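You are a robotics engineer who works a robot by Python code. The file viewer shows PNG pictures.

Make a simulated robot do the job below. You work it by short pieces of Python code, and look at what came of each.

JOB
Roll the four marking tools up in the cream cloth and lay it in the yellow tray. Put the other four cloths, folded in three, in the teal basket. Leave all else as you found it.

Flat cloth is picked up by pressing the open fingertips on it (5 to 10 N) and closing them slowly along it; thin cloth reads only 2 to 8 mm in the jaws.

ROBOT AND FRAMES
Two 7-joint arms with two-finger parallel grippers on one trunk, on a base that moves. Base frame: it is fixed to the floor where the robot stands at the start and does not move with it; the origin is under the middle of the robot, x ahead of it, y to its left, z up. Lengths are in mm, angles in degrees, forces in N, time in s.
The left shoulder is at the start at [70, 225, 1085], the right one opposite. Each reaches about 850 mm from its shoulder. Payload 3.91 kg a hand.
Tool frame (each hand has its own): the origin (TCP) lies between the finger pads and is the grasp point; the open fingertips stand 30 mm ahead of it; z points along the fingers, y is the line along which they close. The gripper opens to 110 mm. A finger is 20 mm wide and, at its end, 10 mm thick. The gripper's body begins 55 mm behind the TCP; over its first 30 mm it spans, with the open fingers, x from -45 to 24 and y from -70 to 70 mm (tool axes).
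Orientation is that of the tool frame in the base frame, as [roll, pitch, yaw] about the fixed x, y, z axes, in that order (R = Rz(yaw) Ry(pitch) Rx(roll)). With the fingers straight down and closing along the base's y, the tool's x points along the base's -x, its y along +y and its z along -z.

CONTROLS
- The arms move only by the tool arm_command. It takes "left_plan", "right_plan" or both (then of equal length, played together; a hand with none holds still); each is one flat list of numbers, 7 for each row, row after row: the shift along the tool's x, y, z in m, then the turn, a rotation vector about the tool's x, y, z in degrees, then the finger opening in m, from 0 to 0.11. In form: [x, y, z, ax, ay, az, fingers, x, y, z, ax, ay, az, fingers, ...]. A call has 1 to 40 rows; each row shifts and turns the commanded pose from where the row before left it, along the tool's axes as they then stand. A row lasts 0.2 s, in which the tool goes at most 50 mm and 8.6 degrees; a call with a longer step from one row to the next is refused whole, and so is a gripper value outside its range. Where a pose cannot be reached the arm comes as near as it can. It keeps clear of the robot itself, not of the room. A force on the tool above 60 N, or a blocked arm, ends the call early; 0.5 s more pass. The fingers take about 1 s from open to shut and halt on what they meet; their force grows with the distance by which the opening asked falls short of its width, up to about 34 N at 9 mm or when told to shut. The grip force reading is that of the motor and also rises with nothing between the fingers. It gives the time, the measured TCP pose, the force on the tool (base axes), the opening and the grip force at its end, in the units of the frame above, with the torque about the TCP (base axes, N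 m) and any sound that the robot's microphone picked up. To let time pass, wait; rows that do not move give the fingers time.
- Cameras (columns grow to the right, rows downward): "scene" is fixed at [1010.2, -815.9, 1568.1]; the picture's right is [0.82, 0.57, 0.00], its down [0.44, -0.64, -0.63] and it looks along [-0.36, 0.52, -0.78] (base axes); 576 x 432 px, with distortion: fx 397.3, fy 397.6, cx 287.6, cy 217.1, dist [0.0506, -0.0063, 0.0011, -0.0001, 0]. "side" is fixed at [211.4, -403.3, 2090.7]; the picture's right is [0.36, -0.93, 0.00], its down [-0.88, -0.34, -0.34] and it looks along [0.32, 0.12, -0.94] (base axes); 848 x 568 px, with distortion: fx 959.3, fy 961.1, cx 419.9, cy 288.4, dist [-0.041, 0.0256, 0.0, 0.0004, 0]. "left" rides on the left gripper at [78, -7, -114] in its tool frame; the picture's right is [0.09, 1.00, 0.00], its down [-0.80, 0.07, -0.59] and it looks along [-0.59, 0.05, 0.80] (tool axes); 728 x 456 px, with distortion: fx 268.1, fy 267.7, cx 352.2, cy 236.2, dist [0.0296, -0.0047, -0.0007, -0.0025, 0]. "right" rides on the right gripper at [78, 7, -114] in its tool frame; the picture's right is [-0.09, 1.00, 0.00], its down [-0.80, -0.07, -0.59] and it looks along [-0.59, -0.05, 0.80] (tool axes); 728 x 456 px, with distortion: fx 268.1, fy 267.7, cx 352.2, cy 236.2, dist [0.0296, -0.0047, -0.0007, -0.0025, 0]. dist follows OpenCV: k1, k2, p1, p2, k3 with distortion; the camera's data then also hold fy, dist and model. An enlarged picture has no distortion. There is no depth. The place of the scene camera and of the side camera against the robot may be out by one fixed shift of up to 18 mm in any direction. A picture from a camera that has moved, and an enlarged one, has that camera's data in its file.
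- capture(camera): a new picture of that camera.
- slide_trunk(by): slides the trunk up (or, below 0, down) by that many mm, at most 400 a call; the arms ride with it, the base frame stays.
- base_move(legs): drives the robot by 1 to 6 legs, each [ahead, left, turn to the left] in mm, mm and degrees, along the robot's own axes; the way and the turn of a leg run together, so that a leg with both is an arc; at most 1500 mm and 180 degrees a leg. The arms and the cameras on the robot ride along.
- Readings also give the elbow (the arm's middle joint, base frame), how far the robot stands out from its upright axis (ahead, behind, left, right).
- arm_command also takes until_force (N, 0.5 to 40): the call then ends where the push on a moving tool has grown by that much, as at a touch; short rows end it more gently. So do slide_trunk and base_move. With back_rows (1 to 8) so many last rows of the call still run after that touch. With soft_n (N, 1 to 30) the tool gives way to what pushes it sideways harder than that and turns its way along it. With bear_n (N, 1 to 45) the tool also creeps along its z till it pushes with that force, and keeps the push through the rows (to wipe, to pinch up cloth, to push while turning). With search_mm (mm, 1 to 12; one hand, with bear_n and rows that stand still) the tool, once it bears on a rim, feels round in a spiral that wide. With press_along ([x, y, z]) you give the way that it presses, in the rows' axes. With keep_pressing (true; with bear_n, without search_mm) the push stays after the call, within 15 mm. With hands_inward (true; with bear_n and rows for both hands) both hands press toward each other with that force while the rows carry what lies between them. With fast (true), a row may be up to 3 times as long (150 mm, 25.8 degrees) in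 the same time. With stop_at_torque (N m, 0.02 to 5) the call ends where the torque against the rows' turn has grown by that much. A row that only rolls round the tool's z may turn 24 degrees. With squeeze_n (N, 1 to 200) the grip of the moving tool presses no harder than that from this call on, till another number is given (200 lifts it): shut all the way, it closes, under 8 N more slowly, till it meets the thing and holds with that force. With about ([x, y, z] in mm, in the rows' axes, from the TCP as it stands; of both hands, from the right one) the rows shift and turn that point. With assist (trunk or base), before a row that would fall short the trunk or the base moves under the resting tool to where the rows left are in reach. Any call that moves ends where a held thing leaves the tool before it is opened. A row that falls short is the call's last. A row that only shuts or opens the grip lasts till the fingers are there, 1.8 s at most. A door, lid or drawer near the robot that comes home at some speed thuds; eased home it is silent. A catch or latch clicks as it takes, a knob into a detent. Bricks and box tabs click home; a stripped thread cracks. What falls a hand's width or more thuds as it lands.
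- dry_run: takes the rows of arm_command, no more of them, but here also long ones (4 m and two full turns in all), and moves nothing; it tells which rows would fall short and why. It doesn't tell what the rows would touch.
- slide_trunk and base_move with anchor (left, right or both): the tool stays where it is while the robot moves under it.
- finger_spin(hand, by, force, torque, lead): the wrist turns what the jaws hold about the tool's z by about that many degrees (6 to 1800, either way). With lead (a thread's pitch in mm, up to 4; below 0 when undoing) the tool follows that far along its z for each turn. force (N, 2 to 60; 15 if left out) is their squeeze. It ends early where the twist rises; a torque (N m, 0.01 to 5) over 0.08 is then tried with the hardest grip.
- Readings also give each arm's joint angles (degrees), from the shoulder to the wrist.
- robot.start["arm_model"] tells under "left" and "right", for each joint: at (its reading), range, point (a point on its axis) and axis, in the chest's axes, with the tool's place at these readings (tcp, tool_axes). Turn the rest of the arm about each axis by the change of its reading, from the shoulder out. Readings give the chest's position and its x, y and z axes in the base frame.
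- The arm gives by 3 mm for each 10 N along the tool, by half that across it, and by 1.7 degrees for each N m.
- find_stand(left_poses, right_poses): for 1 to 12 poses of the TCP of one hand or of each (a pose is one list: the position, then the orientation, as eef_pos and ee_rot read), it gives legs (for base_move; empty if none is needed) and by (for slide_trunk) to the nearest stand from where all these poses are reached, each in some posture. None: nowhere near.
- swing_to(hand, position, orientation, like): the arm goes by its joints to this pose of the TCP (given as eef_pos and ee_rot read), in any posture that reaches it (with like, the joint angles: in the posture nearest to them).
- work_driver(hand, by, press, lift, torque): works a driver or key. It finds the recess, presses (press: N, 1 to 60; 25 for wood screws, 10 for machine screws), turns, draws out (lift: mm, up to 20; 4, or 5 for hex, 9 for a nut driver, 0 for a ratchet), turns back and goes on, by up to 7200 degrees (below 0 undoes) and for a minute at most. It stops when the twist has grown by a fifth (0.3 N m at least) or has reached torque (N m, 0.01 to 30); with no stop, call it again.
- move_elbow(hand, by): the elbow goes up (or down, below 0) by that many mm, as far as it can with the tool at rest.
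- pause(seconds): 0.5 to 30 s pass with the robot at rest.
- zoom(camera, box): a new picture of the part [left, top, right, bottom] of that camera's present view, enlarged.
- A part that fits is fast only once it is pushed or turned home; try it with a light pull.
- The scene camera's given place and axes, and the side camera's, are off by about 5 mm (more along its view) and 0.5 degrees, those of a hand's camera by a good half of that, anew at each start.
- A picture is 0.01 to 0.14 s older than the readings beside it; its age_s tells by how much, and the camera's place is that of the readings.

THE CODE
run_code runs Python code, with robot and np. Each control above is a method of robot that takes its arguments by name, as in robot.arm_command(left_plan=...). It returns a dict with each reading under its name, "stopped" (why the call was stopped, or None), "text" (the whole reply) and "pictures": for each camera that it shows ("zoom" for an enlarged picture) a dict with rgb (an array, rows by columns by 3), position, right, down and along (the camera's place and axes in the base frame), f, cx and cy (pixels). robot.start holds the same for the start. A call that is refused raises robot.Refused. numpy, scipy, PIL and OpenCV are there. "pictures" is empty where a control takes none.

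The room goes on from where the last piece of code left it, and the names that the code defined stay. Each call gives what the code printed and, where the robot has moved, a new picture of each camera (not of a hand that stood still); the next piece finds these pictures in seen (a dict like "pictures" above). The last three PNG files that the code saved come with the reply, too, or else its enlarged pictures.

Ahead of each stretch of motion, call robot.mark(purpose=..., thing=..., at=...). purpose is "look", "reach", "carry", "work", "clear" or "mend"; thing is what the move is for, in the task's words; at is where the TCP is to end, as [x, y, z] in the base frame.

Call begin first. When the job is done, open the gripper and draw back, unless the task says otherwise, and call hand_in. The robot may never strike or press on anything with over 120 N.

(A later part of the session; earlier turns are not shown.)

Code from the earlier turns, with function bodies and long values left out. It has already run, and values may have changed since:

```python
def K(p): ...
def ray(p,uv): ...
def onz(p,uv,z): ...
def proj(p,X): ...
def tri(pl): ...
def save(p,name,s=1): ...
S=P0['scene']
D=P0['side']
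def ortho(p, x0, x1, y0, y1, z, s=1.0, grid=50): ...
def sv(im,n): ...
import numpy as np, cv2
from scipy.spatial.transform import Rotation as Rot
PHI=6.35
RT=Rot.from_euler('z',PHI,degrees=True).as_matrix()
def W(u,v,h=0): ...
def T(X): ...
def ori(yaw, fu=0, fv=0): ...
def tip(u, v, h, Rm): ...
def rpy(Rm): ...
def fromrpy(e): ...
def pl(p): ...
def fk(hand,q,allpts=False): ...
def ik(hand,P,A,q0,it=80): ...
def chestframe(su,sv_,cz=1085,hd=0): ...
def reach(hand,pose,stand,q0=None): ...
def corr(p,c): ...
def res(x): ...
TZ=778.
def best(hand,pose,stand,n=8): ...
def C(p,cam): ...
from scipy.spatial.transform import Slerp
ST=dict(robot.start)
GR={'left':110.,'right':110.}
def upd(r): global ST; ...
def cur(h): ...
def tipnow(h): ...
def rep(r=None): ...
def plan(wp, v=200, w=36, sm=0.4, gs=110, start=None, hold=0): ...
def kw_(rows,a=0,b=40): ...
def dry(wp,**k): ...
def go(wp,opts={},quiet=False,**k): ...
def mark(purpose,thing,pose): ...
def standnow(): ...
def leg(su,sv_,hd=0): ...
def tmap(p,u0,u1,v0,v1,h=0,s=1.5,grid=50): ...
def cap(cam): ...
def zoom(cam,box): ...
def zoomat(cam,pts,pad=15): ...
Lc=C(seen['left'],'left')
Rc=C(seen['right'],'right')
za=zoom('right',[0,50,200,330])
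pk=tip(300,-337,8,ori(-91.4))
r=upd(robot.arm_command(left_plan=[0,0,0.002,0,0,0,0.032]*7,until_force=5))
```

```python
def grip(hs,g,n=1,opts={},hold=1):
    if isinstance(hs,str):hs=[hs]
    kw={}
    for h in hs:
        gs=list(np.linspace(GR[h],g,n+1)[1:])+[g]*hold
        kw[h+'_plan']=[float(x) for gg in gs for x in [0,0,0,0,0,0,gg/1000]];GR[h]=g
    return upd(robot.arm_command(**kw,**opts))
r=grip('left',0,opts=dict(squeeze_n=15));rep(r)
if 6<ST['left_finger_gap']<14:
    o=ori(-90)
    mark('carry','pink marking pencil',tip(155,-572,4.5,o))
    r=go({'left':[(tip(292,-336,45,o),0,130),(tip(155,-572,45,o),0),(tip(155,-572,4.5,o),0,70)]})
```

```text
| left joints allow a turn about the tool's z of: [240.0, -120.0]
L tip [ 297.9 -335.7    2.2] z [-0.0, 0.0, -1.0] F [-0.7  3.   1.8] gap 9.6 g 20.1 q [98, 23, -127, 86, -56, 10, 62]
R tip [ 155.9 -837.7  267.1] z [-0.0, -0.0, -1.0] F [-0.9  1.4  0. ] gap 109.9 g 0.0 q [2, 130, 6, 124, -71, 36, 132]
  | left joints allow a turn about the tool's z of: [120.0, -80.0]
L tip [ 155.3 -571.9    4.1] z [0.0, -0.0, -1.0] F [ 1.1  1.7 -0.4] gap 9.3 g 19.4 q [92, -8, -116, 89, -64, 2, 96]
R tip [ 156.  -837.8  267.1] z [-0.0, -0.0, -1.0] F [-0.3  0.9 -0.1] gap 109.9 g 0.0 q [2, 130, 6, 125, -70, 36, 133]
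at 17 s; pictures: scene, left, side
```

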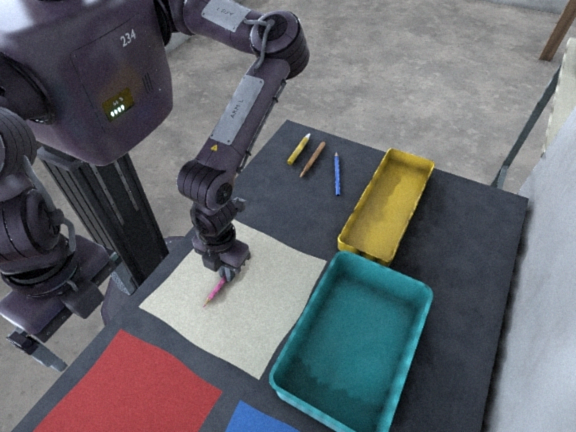

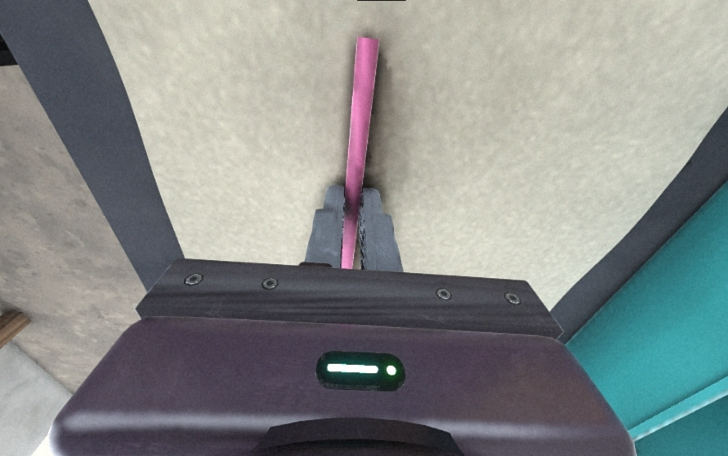

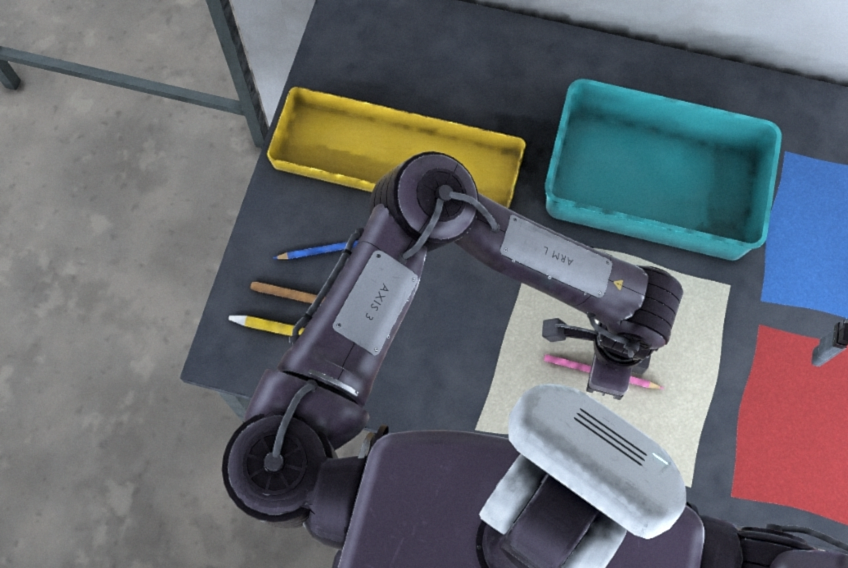

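```python
o=ori(-90);ob=ori(-64.4)
mark('clear','pink marking pencil',tip(155,-572,45,o))
grip('left',17,hold=0)
mark('reach','blue marking pencil',tip(241.5,-154,2.8,ob))
r=go({'left':[(tip(155,-572,50,o),17,130),(tip(241.5,-154,50,ob),34,240),(tip(241.5,-154,2.8,ob),34,80)]},quiet=True)
r=grip('left',0,hold=0);rep(r)
if 6<ST['left_finger_gap']<14:
    mark('carry','blue marking pencil',tip(130,-573,5,o))
    r=go({'left':[(tip(241.5,-154,50,ob),0,130),(tip(130,-573,50,o),0,240),(tip(130,-573,5,o),0,70)]})
```

```text
| left joints allow a turn about the tool's z of: [240.0, -110.0]
L tip [ 239.9 -154.1    2.6] z [-0.0, 0.0, -1.0] F [0.  2.9 1.2] gap 0.0 g 26.8 q [98, 57, -124, 98, -62, 0, 65]
R tip [ 156.1 -836.8  267.4] z [-0.0, -0.01, -1.0] F [-0.2  0.5  0.1] gap 109.9 g 0.0 q [2, 130, 6, 124, -71, 36, 132]
at 24 s; pictures: scene, left, side
```

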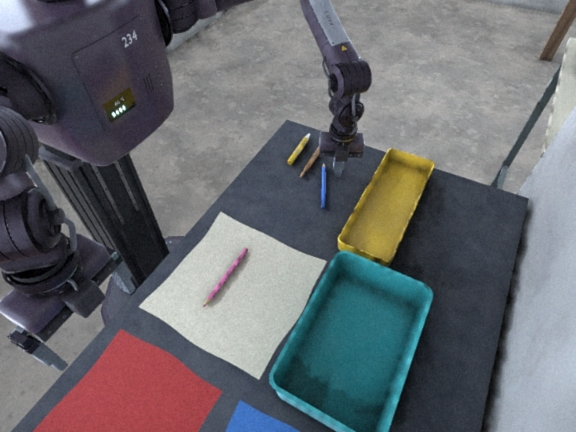

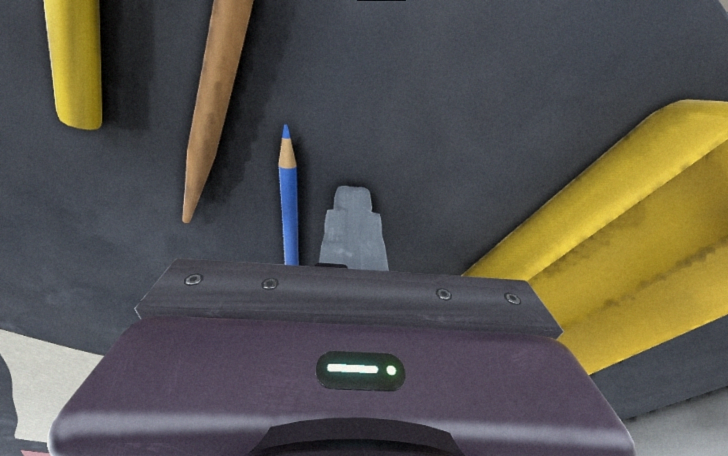

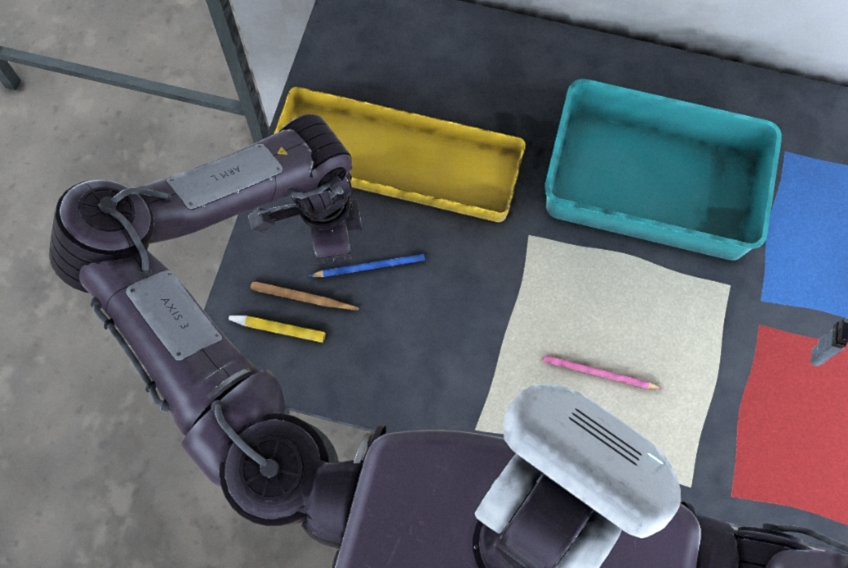

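```python
def seg_axis(p,maskf,u0,u1,v0,v1,h,s=2):
    im=tmap(p,u0,u1,v0,v1,h,s,0);hsv=cv2.cvtColor(im,cv2.COLOR_RGB2HSV).astype(int)
    m=maskf(hsv).astype(np.uint8);n,lb,stt,_=cv2.connectedComponentsWithStats(m)
    if n<2:return None
    k=1+np.argmax(stt[1:,4]);r,c=np.nonzero(lb==k);X=np.c_[u1-(r+.5)/s,v1-(c+.5)/s]
    mu=X.mean(0);d=np.linalg.svd(X-mu,full_matrices=False)[2][0];d*=-np.sign(d[1]);t=(X-mu)@d
    return mu+d*t.min(),mu+d*t.max(),np.degrees(np.arctan2(d[0],-d[1]))
blue=lambda h:(h[...,0]>100)&(h[...,0]<118)&(h[...,1]>130)&(h[...,2]>110)
zz=zoom('side',[220,220,480,360])
a,b,an=seg_axis(zz,blue,150,330,-340,-40,7);print(a,b,an)
print(T(onz(cap('left'),[(286,124)],TZ+7)))
d=(b-a)/np.linalg.norm(b-a);c=b-d*83;print(c)
```

```text
[ 198.4 -152.1] [ 261.3 -288.3] 24.802232048658023
[[ 187.9 -133.3    7. ]]
[ 226.5 -212.9]
at 24 s; pictures: 027_zoom.png
```

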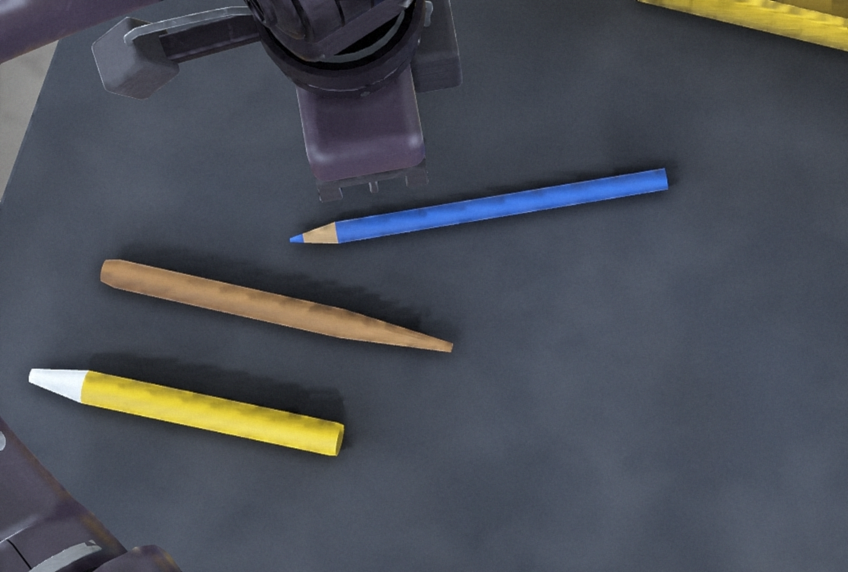

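```python
ob=ori(-65)
mark('mend','blue marking pencil',tip(226.5,-213,2.8,ob))
r=go({'left':[(tip(240,-158,35,ob),16,110),(tip(226.5,-213,35,ob),34,120),(tip(226.5,-213,2.8,ob),34,70)]})
```

```text
| left joints allow a turn about the tool's z of: [250.0, -100.0]
L tip [ 227.1 -213.1    2.4] z [0.01, 0.0, -1.0] F [0.4 2.8 0.2] gap 34.5 g 0.1 q [96, 52, -122, 104, -62, -3, 75]
R tip [ 156.  -836.9  267.2] z [-0.0, -0.0, -1.0] F [-0.2  0.7  0.1] gap 109.9 g 0.0 q [2, 130, 6, 124, -70, 36, 132]
at 26 s; pictures: scene, left, side
```

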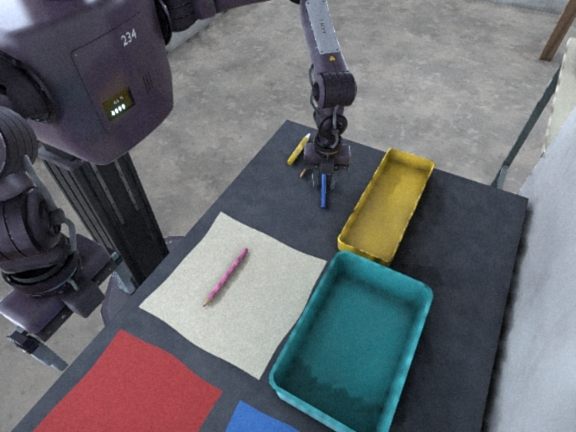

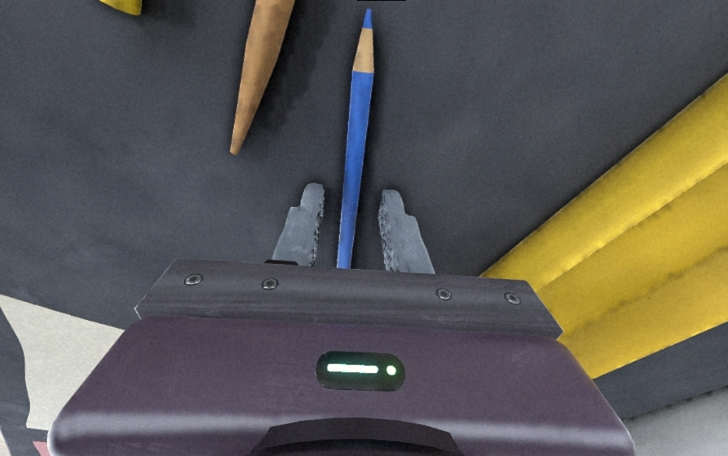

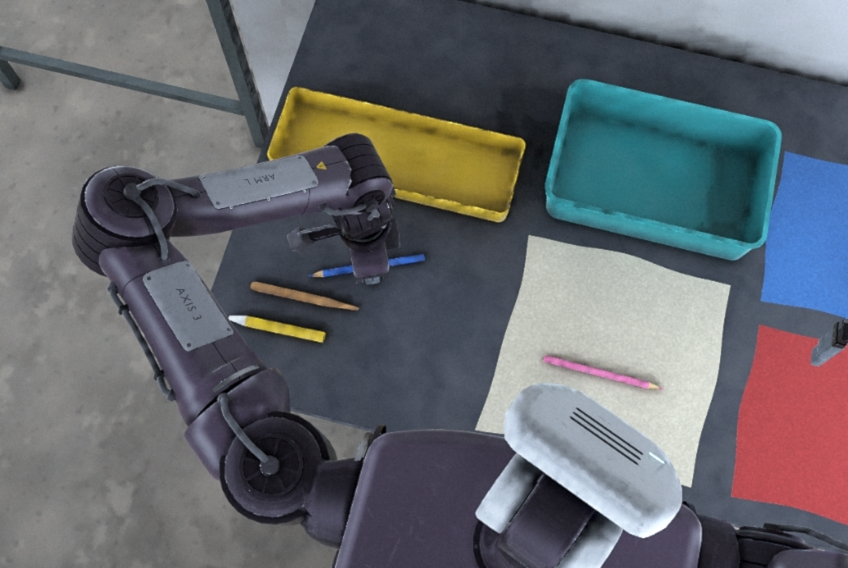

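```python
r=grip('left',0,hold=0);print(ST['left_finger_gap'])
if 6<ST['left_finger_gap']<14:
    mark('carry','blue marking pencil',tip(130,-579,5,o))
    r=go({'left':[(tip(226.5,-213,45,ob),0,130),(tip(130,-579,45,o),0,220),(tip(130,-579,4.5,o),0,70)]})
    grip('left',16,hold=0)
    ow=ori(-88)
    mark('reach','wooden marking tool',tip(155.8,-130,2.8,ow))
    r=go({'left':[(tip(130,-579,50,o),16,120),(tip(155.8,-130,50,ow),36,220),(tip(155.8,-130,2.8,ow),36,80)]})
```

```text
9.6
  | left joints allow a turn about the tool's z of: [120.0, -80.0]
L tip [ 131.8 -579.4    3.5] z [0.01, 0.0, -1.0] F [1.6 2.9 0.1] gap 9.6 g 15.8 q [90, -8, -113, 91, -67, -1, 99]
R tip [ 156.  -837.7  267.1] z [-0.0, -0.0, -1.0] F [-0.2 -0.1  1. ] gap 109.9 g 0.1 q [2, 130, 6, 125, -71, 36, 132]
  | left joints allow a turn about the tool's z of: [210.0, -130.0]
L tip [ 157.2 -129.1    3.8] z [-0.0, 0.01, -1.0] F [0.4 4.1 0.2] gap 34.5 g 0.1 q [100, 74, -126, 114, -65, -8, 39]
R tip [ 155.9 -836.6  267.5] z [-0.0, -0.01, -1.0] F [-0.3 -0.1 -0.2] gap 109.9 g 0.1 q [2, 130, 6, 124, -71, 36, 132]
at 36 s; pictures: scene, left, side
```

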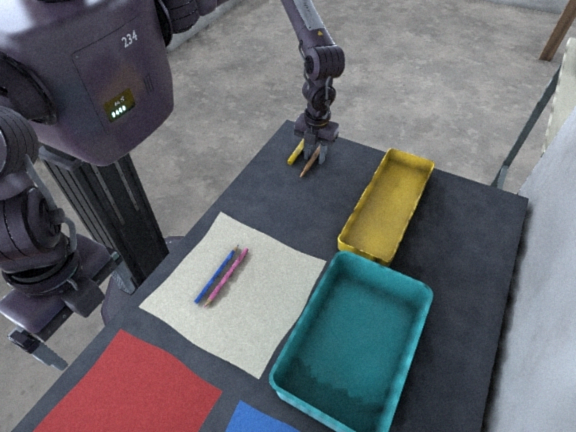

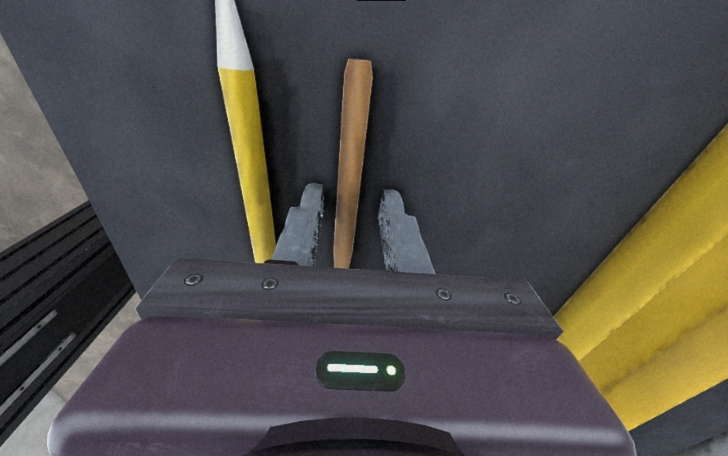

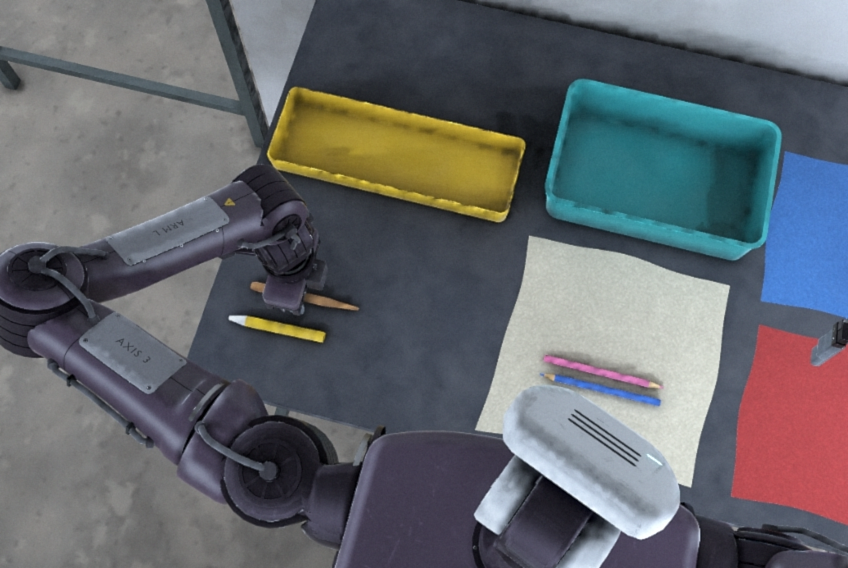

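```python
r=grip('left',0,hold=0);print(ST['left_finger_gap'])
if 8<ST['left_finger_gap']<18:
    mark('carry','wooden marking tool',tip(104,-568,5,o))
    r=go({'left':[(tip(156,-130,50,ow),0,130),(tip(104,-568,50,o),0,220),(tip(104,-568,5.5,o),0,70)]})
    grip('left',ST['left_finger_gap']+6,hold=0)
    oy=ori(-86.7)
    mark('reach','yellow marker',tip(102,-117,3.5,oy))
    r=go({'left':[(tip(104,-568,55,o),None,120),(tip(102,-117,55,oy),42,220),(tip(102,-117,3.5,oy),42,80)]})
```

```text
13.0
  | left joints allow a turn about the tool's z of: [140.0, -70.0]
L tip [ 102.1 -568.5    5.4] z [-0.01, -0.0, -1.0] F [1.3 2.4 1.3] gap 13.0 g 15.2 q [90, -7, -113, 98, -67, -3, 104]
R tip [ 156.  -837.7  267.2] z [-0.0, -0.0, -1.0] F [-0.5  0.7 -0.1] gap 109.9 g 0.0 q [2, 130, 7, 124, -71, 36, 132]
  | left joints allow a turn about the tool's z of: [200.0, -130.0]
L tip [ 102.8 -116.3    4. ] z [-0.0, 0.0, -1.0] F [0.9 4.1 0.2] gap 43.2 g 0.1 q [103, 85, -130, 122, -66, -13, 36]
R tip [ 155.9 -836.4  267.5] z [-0.0, -0.01, -1.0] F [-0.3  0.4 -0.3] gap 109.9 g 0.0 q [1, 130, 6, 124, -71, 36, 132]
at 47 s; pictures: scene, left, side
```

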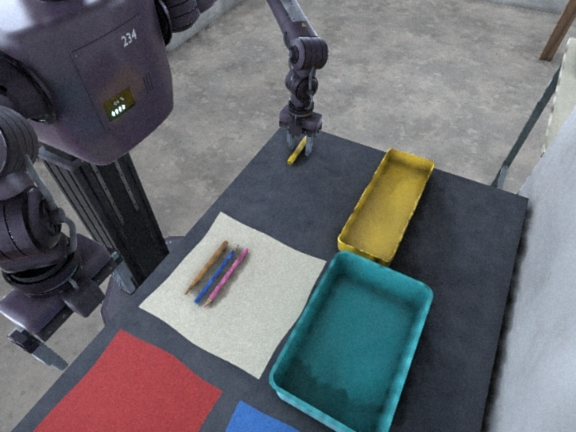

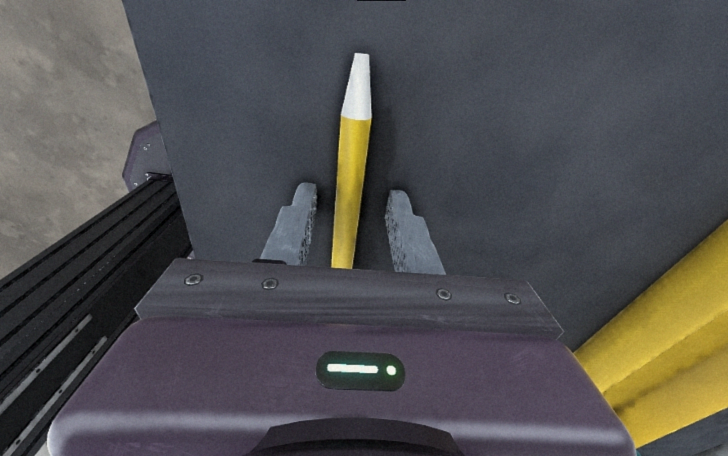

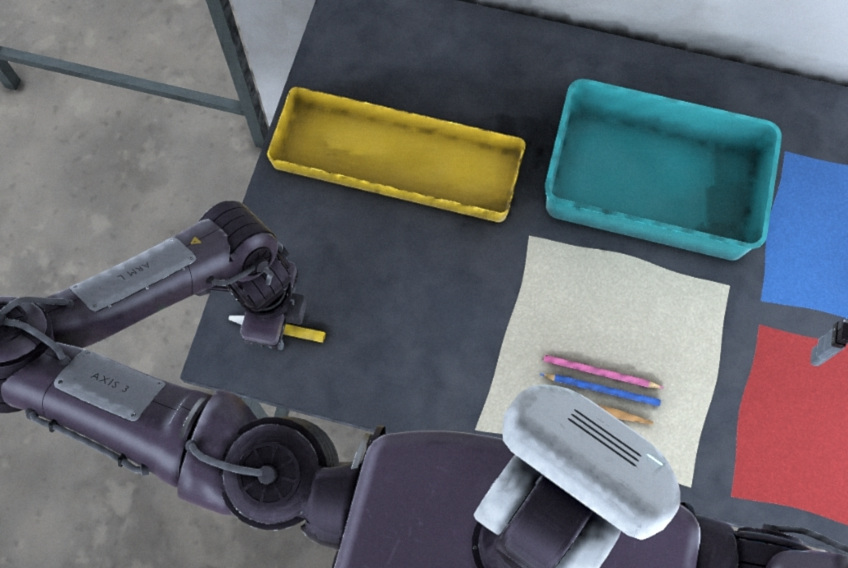

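```python
r=grip('left',0,hold=0);print(ST['left_finger_gap'])
if 11<ST['left_finger_gap']<21:
    mark('carry','yellow marker',tip(104,-580,6,o))
    r=go({'left':[(tip(102,-117,55,oy),0,130),(tip(71,-580,55,o),0,220),(tip(71,-580,6.5,o),0,70),(tip(76,-580,6.2,o),0,25),(tip(104,-580,6.2,o),0,35)]})
```

```text
15.1
  | left joints allow a turn about the tool's z of: [120.0, -70.0]
L tip [ 104.1 -580.1    6.8] z [0.0, -0.0, -1.0] F [ 0.9  1.3 -1.1] gap 15.1 g 13.1 q [90, -9, -113, 95, -67, -2, 104]
R tip [ 156.  -837.8  267.1] z [-0.0, -0.0, -1.0] F [0.4 0.9 0.1] gap 109.9 g 0.1 q [2, 130, 6, 125, -71, 36, 132]
at 54 s; pictures: scene, left, side
```

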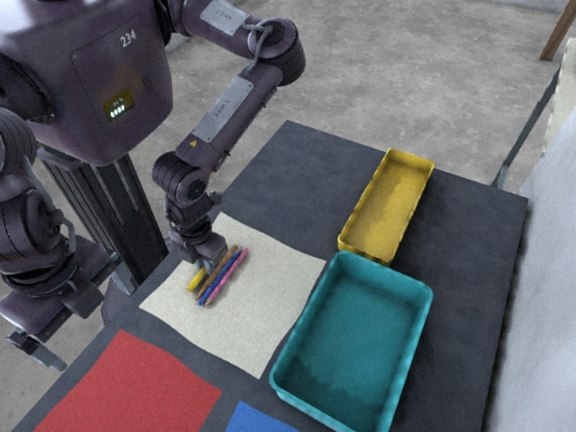

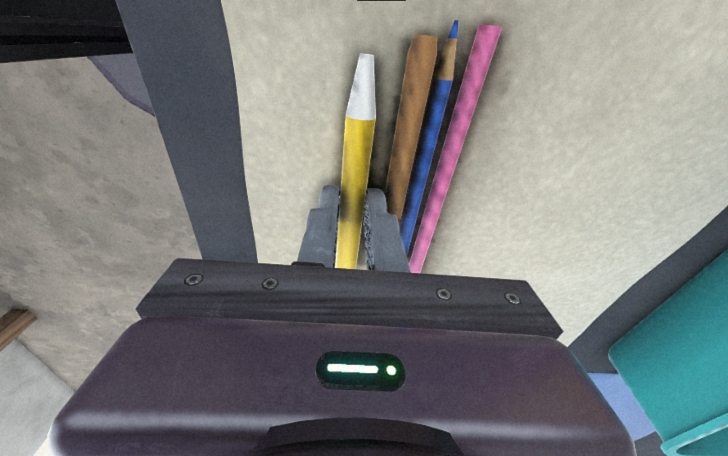

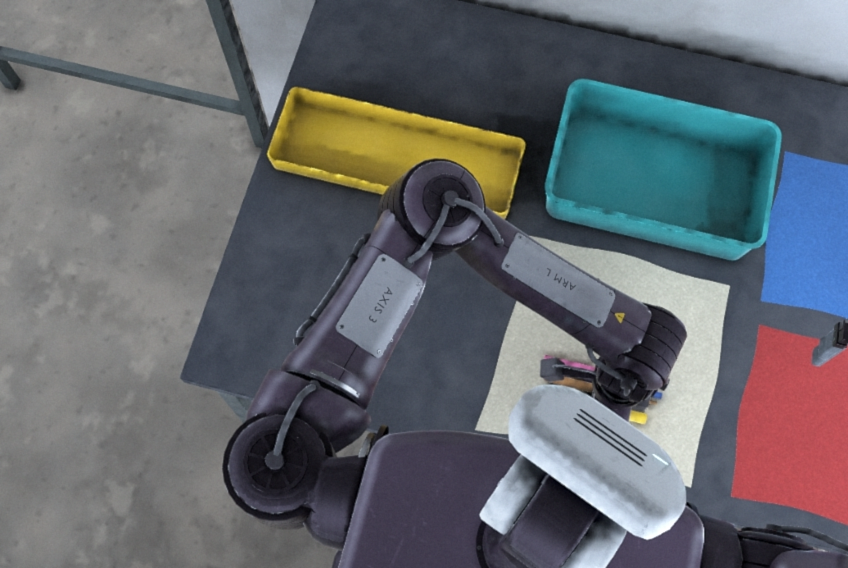

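```python
cream=lambda h:(h[...,1]<60)&(h[...,2]>150)
def edge_u(p,v,u0,u1,maskf,h=2):
    im=tmap(p,u0,u1,v-8,v+8,h,2,0);m=maskf(cv2.cvtColor(im,cv2.COLOR_RGB2HSV).astype(int)).mean(1)>.5
    r=np.nonzero(m)[0];return (u1-r.max()/2-.5,u1-r.min()/2) if len(r) else None
for v in(-430,-473,-520,-576,-630,-679,-715):print(v,edge_u(C(D,'side'),v,10,90,cream),edge_u(C(S,'scene'),v,10,90,cream))
oR=ori(90)
mark('carry','four marking tools',tip(130,-580,6,o))
r=go({'left':[(tip(130,-580,5.6,o),0,40)]},quiet=True)
grip('left',21,hold=0)
wp={'left':[(tip(130,-580,55,o),21,110),(tip(56,-473,55,o),27)],'right':[(tip(140,-830,230,ori(20)),90),(tip(56,-679,55,oR),27)]}
dry(wp)
```

```text
-430 (np.float64(34.0), np.float64(90.0)) (np.float64(32.5), np.float64(90.0))
-473 (np.float64(40.0), np.float64(90.0)) (np.float64(38.5), np.float64(90.0))
-520 (np.float64(44.0), np.float64(90.0)) (np.float64(42.0), np.float64(90.0))
-576 (np.float64(40.5), np.float64(90.0)) (np.float64(38.5), np.float64(90.0))
-630 (np.float64(40.0), np.float64(90.0)) (np.float64(38.0), np.float64(90.0))
-679 (np.float64(35.5), np.float64(90.0)) (np.float64(33.5), np.float64(90.0))
-715 (np.float64(31.5), np.float64(90.0)) (np.float64(29.0), np.float64(90.0))
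dry 15 rows: every row is in reach
at 57 s; pictures: scene, left, side
```

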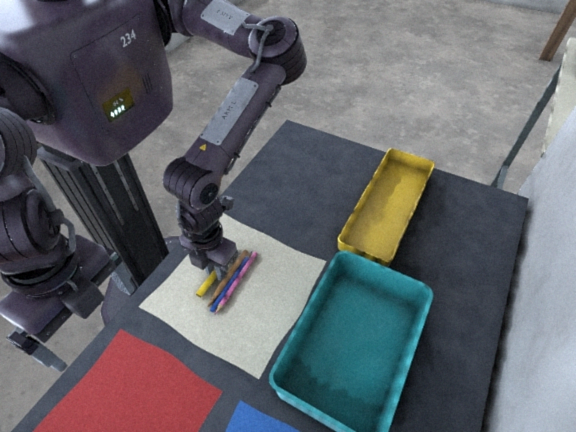

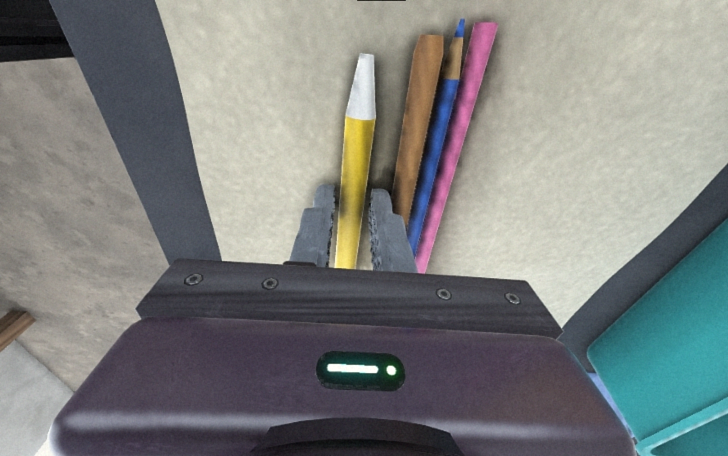

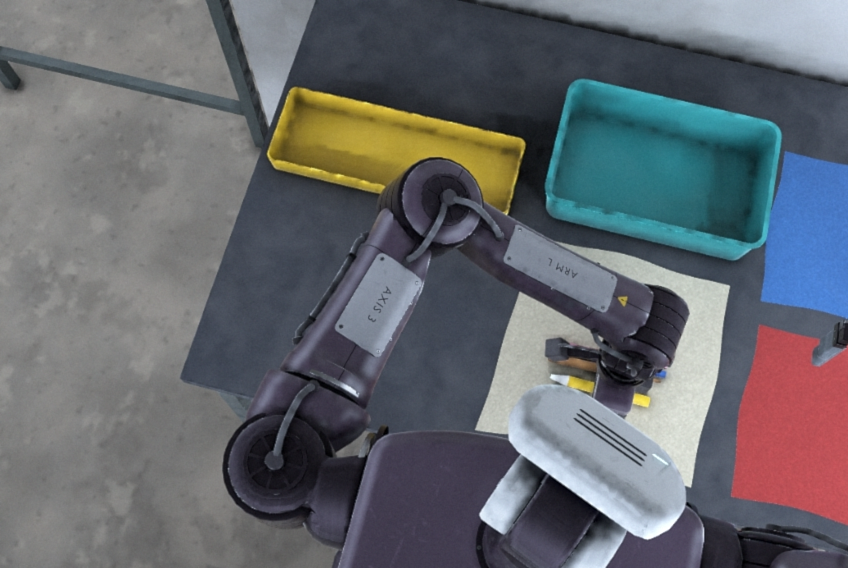

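```python
wp={'left':[(tip(130,-580,55,o),21,110),(tip(61,-473,45,o),28),(tip(61,-473,6,o),28,70)],'right':[(tip(140,-830,230,ori(20)),90),(tip(56,-679,45,oR),28),(tip(56,-679,6,oR),28,70)]}
mark('reach','near edge of the cream cloth',tip(61,-473,2,o))
r=go(wp)
```

```text
| left joints allow a turn about the tool's z of: [250.0, -70.0]
  | right joints allow a turn about the tool's z of: [90.0, -250.0]
L tip [  60.8 -473.     5.3] z [-0.0, -0.0, -1.0] F [ 2.6  4.2 -0.5] gap 28.1 g 0.1 q [91, 8, -117, 119, -66, -12, 108]
R tip [  55.7 -679.4    5.9] z [0.0, 0.0, -1.0] F [-0.5  1.   0.3] gap 28.1 g 0.0 q [-66, 141, 29, 138, -44, -18, 82]
at 61 s; pictures: scene, right, left, side
```

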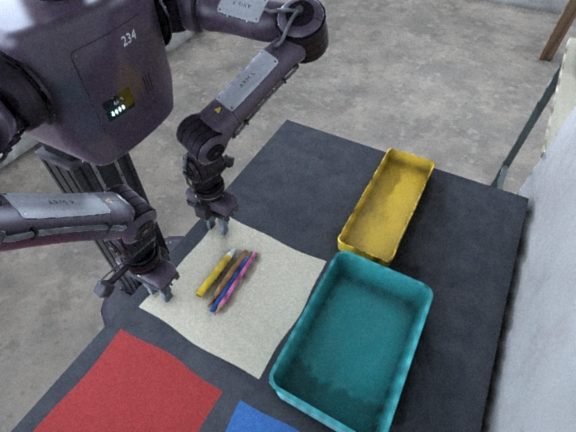

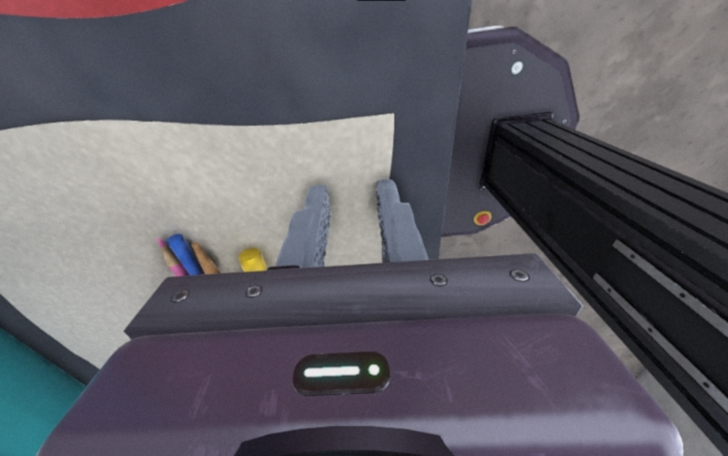

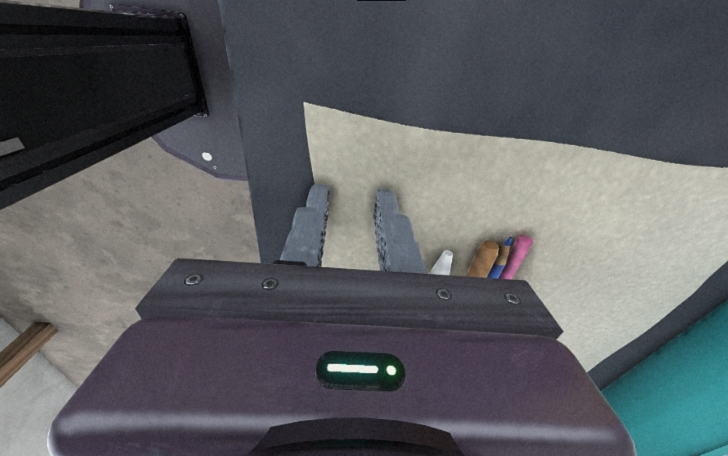

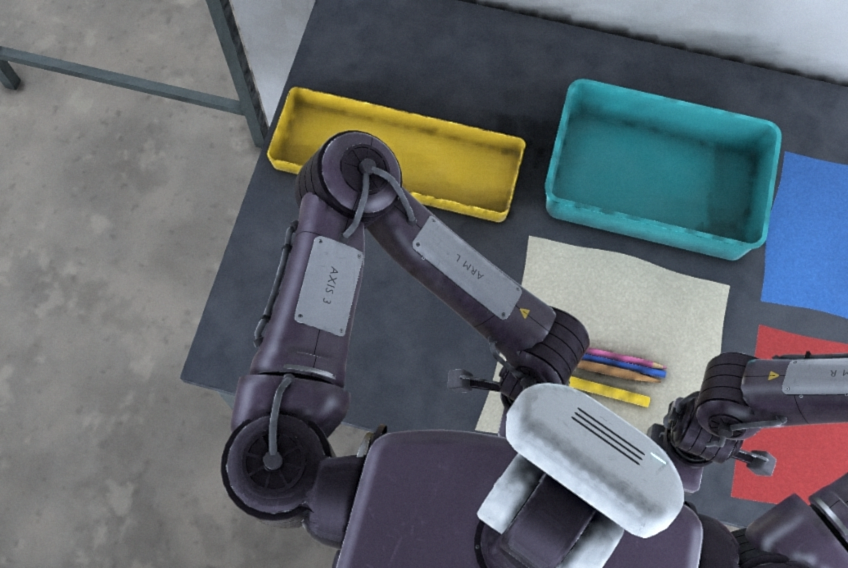

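```python
def foldwp(f):
    L_=[(tip(75,-473,3,o),0),(tip(88,-473,42,ori(-90,f*.15)),0),(tip(125,-473,55,ori(-90,f*.5)),0),(tip(165,-473,38,ori(-90,f*.85)),0),(tip(182,-473,18,ori(-90,f)),0)]
    R_=[(tip(70,-679,3,oR),0),(tip(85,-679,44,ori(90,f*.15)),0),(tip(125,-679,57,ori(90,f*.5)),0),(tip(168,-679,39,ori(90,f*.85)),0),(tip(186,-679,18,ori(90,f)),0)]
    return {'left':L_,'right':R_}
for f in(-35,-20,0): dry(foldwp(f),v=90)
print(ST['right_elbow'],T(ST['right_elbow']),T(ST['left_elbow']))
stand=(-215,-482,1199)
for ps in [tip(56,-679,5,oR),tip(186,-679,18,ori(90,-30)),tip(150,-580,3,ori(90,35)),tip(150,-580,20,ori(90,-40))]:
    b=best('right',ps,stand);print(None if b is None else (round(b[0]),b[1].round(0),b[2].round(0)))
```

```text
dry 14 rows: right hand would fall short: row 10, 11, 12, 13, 14 (row 10: joint 1, 2 at its end (1 is at the shoulder); short by 15.0 mm and 3.0 degrees; another posture of the arm reaches the last pose; with assist the robot looks for a place from which the rows are in reach)
dry 13 rows: right hand would fall short: row 11, 12, 13 (row 11: joint 1, 2 at its end (1 is at the shoulder); short by 18.0 mm and 2.0 degrees; another posture of the arm reaches the last pose; with assist the robot looks for a place from which the rows are in reach)
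dry 13 rows: every row is in reach
[588.0, -827.0, 1278.0] [  87.8 -884.1  500. ] [ 155.4 -230.6  417. ]
(10, array([  92.,   55., -124.,  134.,  -64.,  -21.,   74.]), array([  38., -941.,  416.]))
(12, array([  96.,   24., -131.,   81.,  -72.,   36.,   50.]), array([ 130., -816.,  441.]))
(17, array([ 43.,  43., -84., 127., -66., -76.,  61.]), array([  12., -895.,  253.]))
(12, array([  93.,    9., -131.,   74.,  -72.,   50.,   58.]), array([ 150., -736.,  426.]))
at 61 s; pictures: scene, side
```

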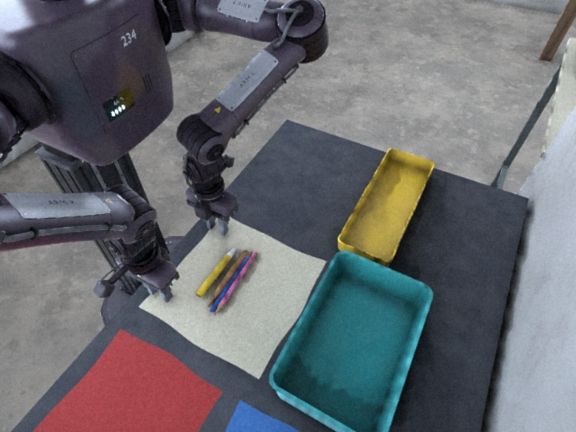

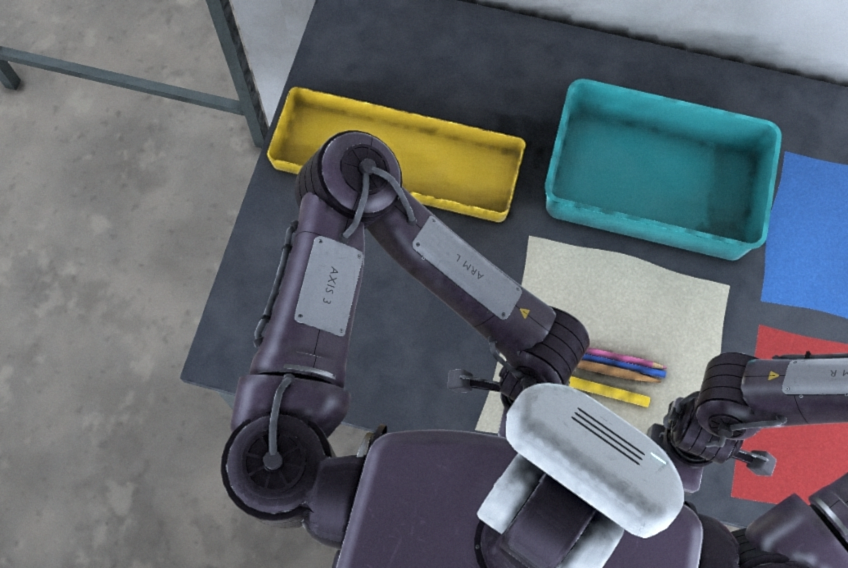

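```python
def fkT(h,q,stand):
    c,Rc=chestframe(*stand);p,a,pts,_=fk(h,q,True);return T(Rc@(p+30*a[:,2])+c),T(pts[3]@Rc.T+c),(Rc@a[:,2])@RT
q0=np.array(ST['right_joint angles'])
for ps in[tip(56,-679,70,oR),tip(80,-720,80,oR)]:
    qa,ep,er,_=reach('right',ps,stand,q0);b=best('right',tip(56,-679,70,oR),stand);print(qa,ep,b[1])
    for t in np.linspace(0,1,7):print('  ',*fkT('right',qa*(1-t)+b[1]*t,stand))
```

```text
[-57.8 133.2  38.  143.  -56.4  -7.   84.2] 1.6502279821869397 [  86.    60.8 -101.9  141.7  -81.8  -13.1   80.1]
   [  57.7 -679.3   69.9] [  40.8 -915.9  523.4] [ 0. -0. -1.]
   [  80.3 -782.8   91.7] [ -44.2 -959.8  543.9] [ 0.1 -0.1 -1. ]
   [  67.2 -814.7   91.8] [-113.2 -990.2  512.5] [ 0.1 -0.1 -1. ]
   [  56.3 -781.3   76. ] [ -138.7 -1004.8   451.4] [ 0.1  0.1 -1. ]
   [  53.5 -717.9   66.7] [ -113.2 -1003.1   395.4] [ 0.   0.2 -1. ]
   [  50.3 -671.3   66.8] [ -52.  -986.7  375.5] [-0.   0.2 -1. ]
   [  56. -679.   70.] [  14.2 -958.   407. ] [ 0. -0. -1.]
[-57.2 118.4  40.5 139.6 -65.7  -4.7  70.4] 0.09613920756355471 [  86.    60.8 -101.9  141.7  -81.8  -13.1   80.1]
   [  80.  -720.1   80. ] [ -11.1 -963.3  493.2] [ 0. -0. -1.]
   [  77.4 -787.3   88.5] [ -76.8 -987.8  497.1] [ 0.  -0.1 -1. ]
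   [  63.3 -794.    81.7] [ -121.7 -1002.2   463.9] [ 0.  0. -1.]
   [  56.  -754.    70.1] [ -129.  -1005.7   414.5] [ 0.   0.1 -1. ]
   [  53.4 -698.6   66.1] [ -97.2 -998.4  375.9] [-0.   0.2 -1. ]
   [  50.3 -664.4   67.4] [ -41.3 -981.8  370.3] [-0.   0.2 -1. ]
   [  56. -679.   70.] [  14.2 -958.   407. ] [ 0. -0. -1.]
at 61 s; pictures: none, as the robot has not moved
```

```python
mark('mend','right arm posture for the cream cloth',tip(56,-679,6,oR))
r=go({'right':[(tip(62,-690,35,oR),28,120),(tip(80,-720,70,oR),28,150)]},quiet=True)
ps=tip(60,-682,55,oR);b=best('right',ps,stand)
r=upd(robot.swing_to(hand='right',position=[float(x) for x in ps[0]],orientation=[float(x) for x in rpy(ps[1])],like=[92,55,-120,137,-68,-18,74]));rep(r)
mark('reach','near edge of the cream cloth',tip(56,-679,2,oR))
r=go({'right':[(tip(56,-679,25,oR),28,100),(tip(56,-679,5.5,oR),28,70)]})
for f in(-35,): dry(foldwp(f),v=90)
```

```text
L tip [  61.2 -473.     5.7] z [0.0, 0.0, -1.0] F [2.5 1.5 0.1] gap 28.1 g 0.0 q [92, 8, -116, 119, -66, -11, 109]
R tip [  60.2 -682.3   55.3] z [-0.0, -0.0, -1.0] F [-1.   0.9 -1.2] gap 28.1 g 0.1 q [98, 60, -118, 143, -74, -14, 80]
  | right joints allow a turn about the tool's z of: [100.0, -250.0]
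L tip [  60.9 -473.     5.5] z [0.0, 0.0, -1.0] F [2.5 1.5 0.1] gap 28.1 g 0.0 q [92, 8, -116, 119, -66, -11, 109]
R tip [  55.2 -679.4    5.1] z [-0.0, -0.0, -1.0] F [ 0.6  0.5 -0.4] gap 28.1 g 0.0 q [90, 57, -122, 137, -67, -23, 76]
dry 14 rows: every row is in reach
at 70 s; pictures: scene, side
```

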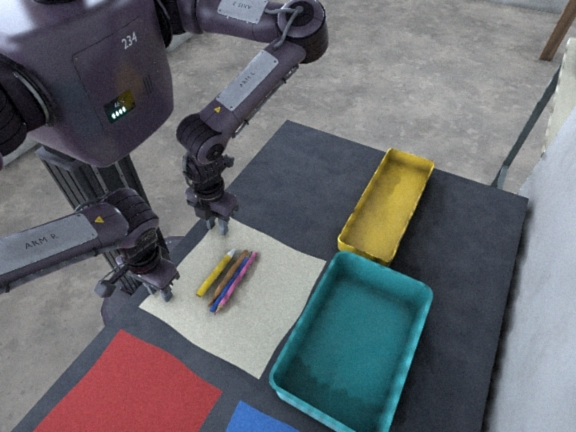

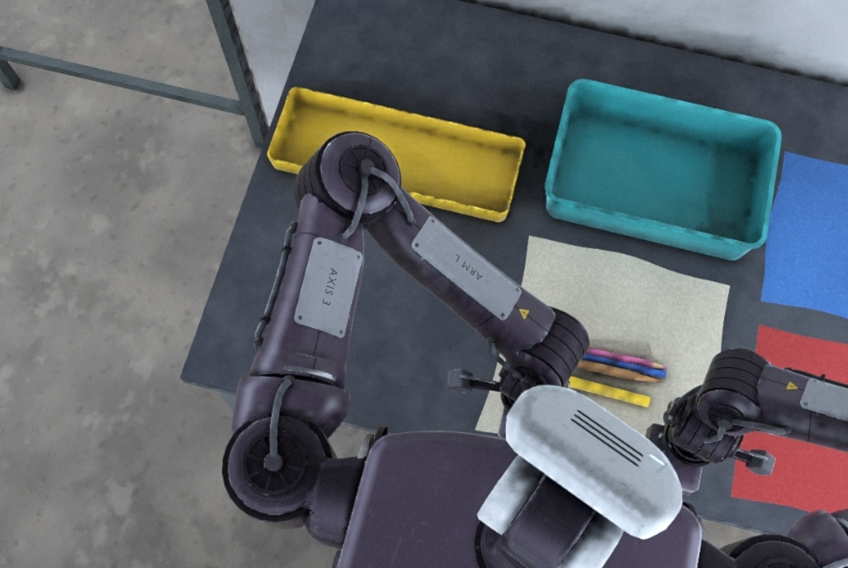

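```python
def pinch(sh,bear=7,step=4,pre=4,squeeze=200,g1=0):
    # sh: {hand: (du,dv) shift of the TCP while closing}
    n=int(np.ceil((max(GR[h] for h in sh)-g1)/step));kw={}
    for h,d in sh.items():
        Rm=cur(h)[1];dt=Rm.T@(RT@np.array([d[0],d[1],0.]))/1000/n
        rows=[[0]*6+[GR[h]/1000]]*pre+[list(dt)+[0,0,0,g/1000] for g in np.linspace(GR[h],g1,n+1)[1:]]+[[0]*6+[g1/1000]]*2
        kw[h+'_plan']=[float(x) for r_ in rows for x in r_];GR[h]=g1
    r=upd(robot.arm_command(**kw,bear_n=bear,squeeze_n=squeeze));rep(r);return r
mark('work','near edge of the cream cloth',tip(75,-473,2,o))
r=pinch({'left':(13,0),'right':(13,0)})
save(zoom('left',[250,80,500,280]),'a.png');save(zoom('right',[230,90,480,290]),'b.png')
```

```text
| left joints allow a turn about the tool's z of: [250.0, -70.0]
  | right joints allow a turn about the tool's z of: [100.0, -250.0]
L tip [  73.  -473.9    3.3] z [-0.0, -0.0, -1.0] F [-1.4  3.   5. ] gap 8.4 g 14.2 q [92, 8, -116, 117, -66, -10, 106]
R tip [  67.5 -678.6    3.6] z [-0.01, 0.0, -1.0] F [-2.7  1.6  7.3] gap 1.2 g 0.9 q [90, 57, -120, 134, -67, -21, 74]
at 73 s; pictures: scene, right, left, side, a.png, b.png
```

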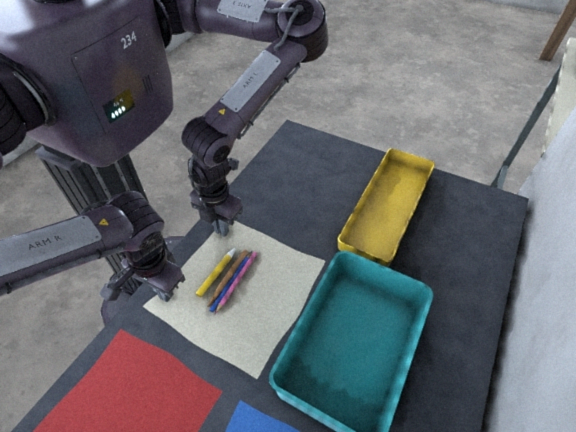

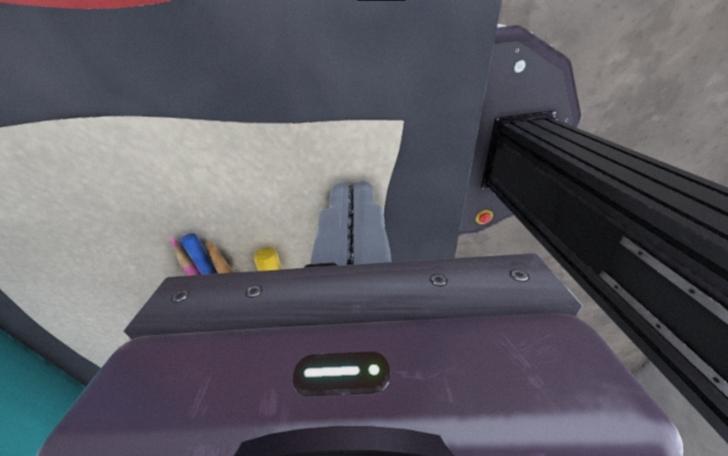

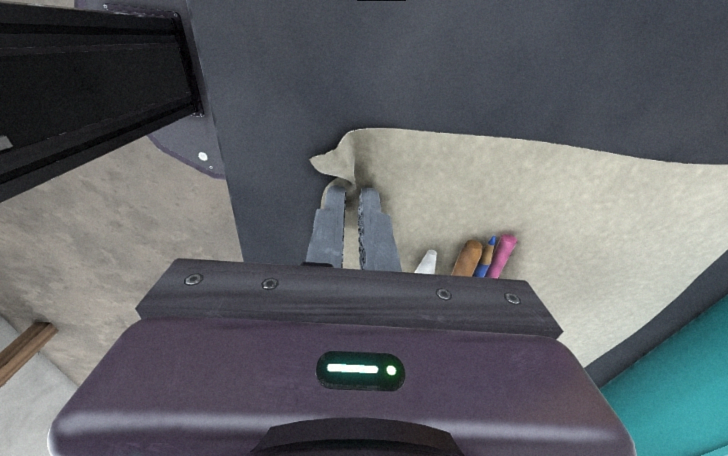

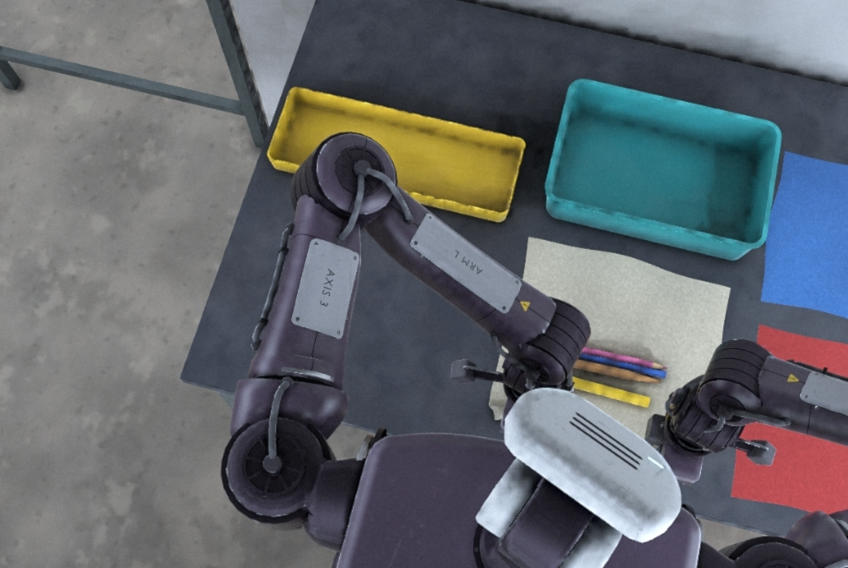

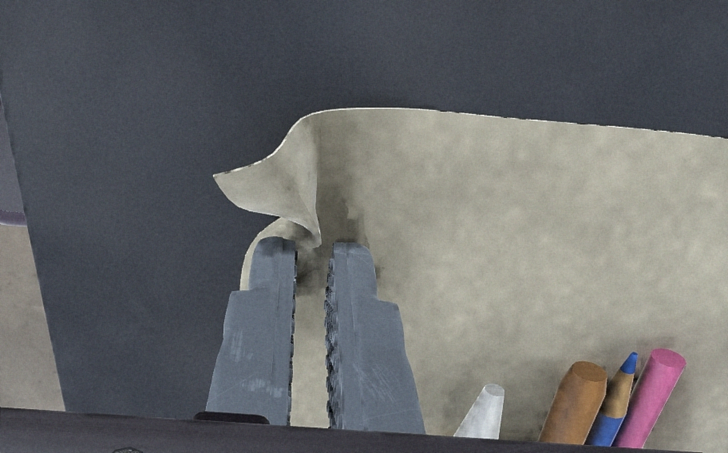

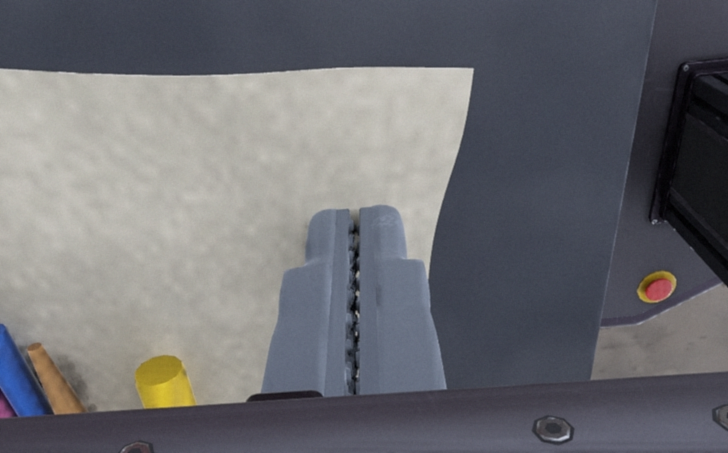

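```python
p=cap('right')
print(T(onz(p,[(403,121),(397,150),(389,180),(386,205),(388,225)],TZ+3)))
r=upd(robot.pause(seconds=0.5));rep(r)
save(zoomat('scene',[(20,-420,0),(200,-420,0),(20,-730,0),(200,-730,0),(50,-500,60)],8),'a.png',1.5)
```

```text
[[  40.4 -720.8    3. ]
 [  43.2 -706.5    3. ]
 [  47.6 -689.7    3. ]
 [  49.6 -673.4    3. ]
 [  48.6 -658.5    3. ]]
L tip [  73.1 -474.     3.3] z [-0.0, 0.0, -1.0] F [-1.5  3.3  5.7] gap 8.4 g 14.0 q [92, 8, -116, 117, -66, -10, 106]
R tip [  67.6 -678.6    3.6] z [-0.01, 0.0, -1.0] F [-2.7  1.5  7.2] gap 1.2 g 0.8 q [90, 57, -120, 134, -67, -21, 74]
at 73 s; pictures: scene, side, a.png
```

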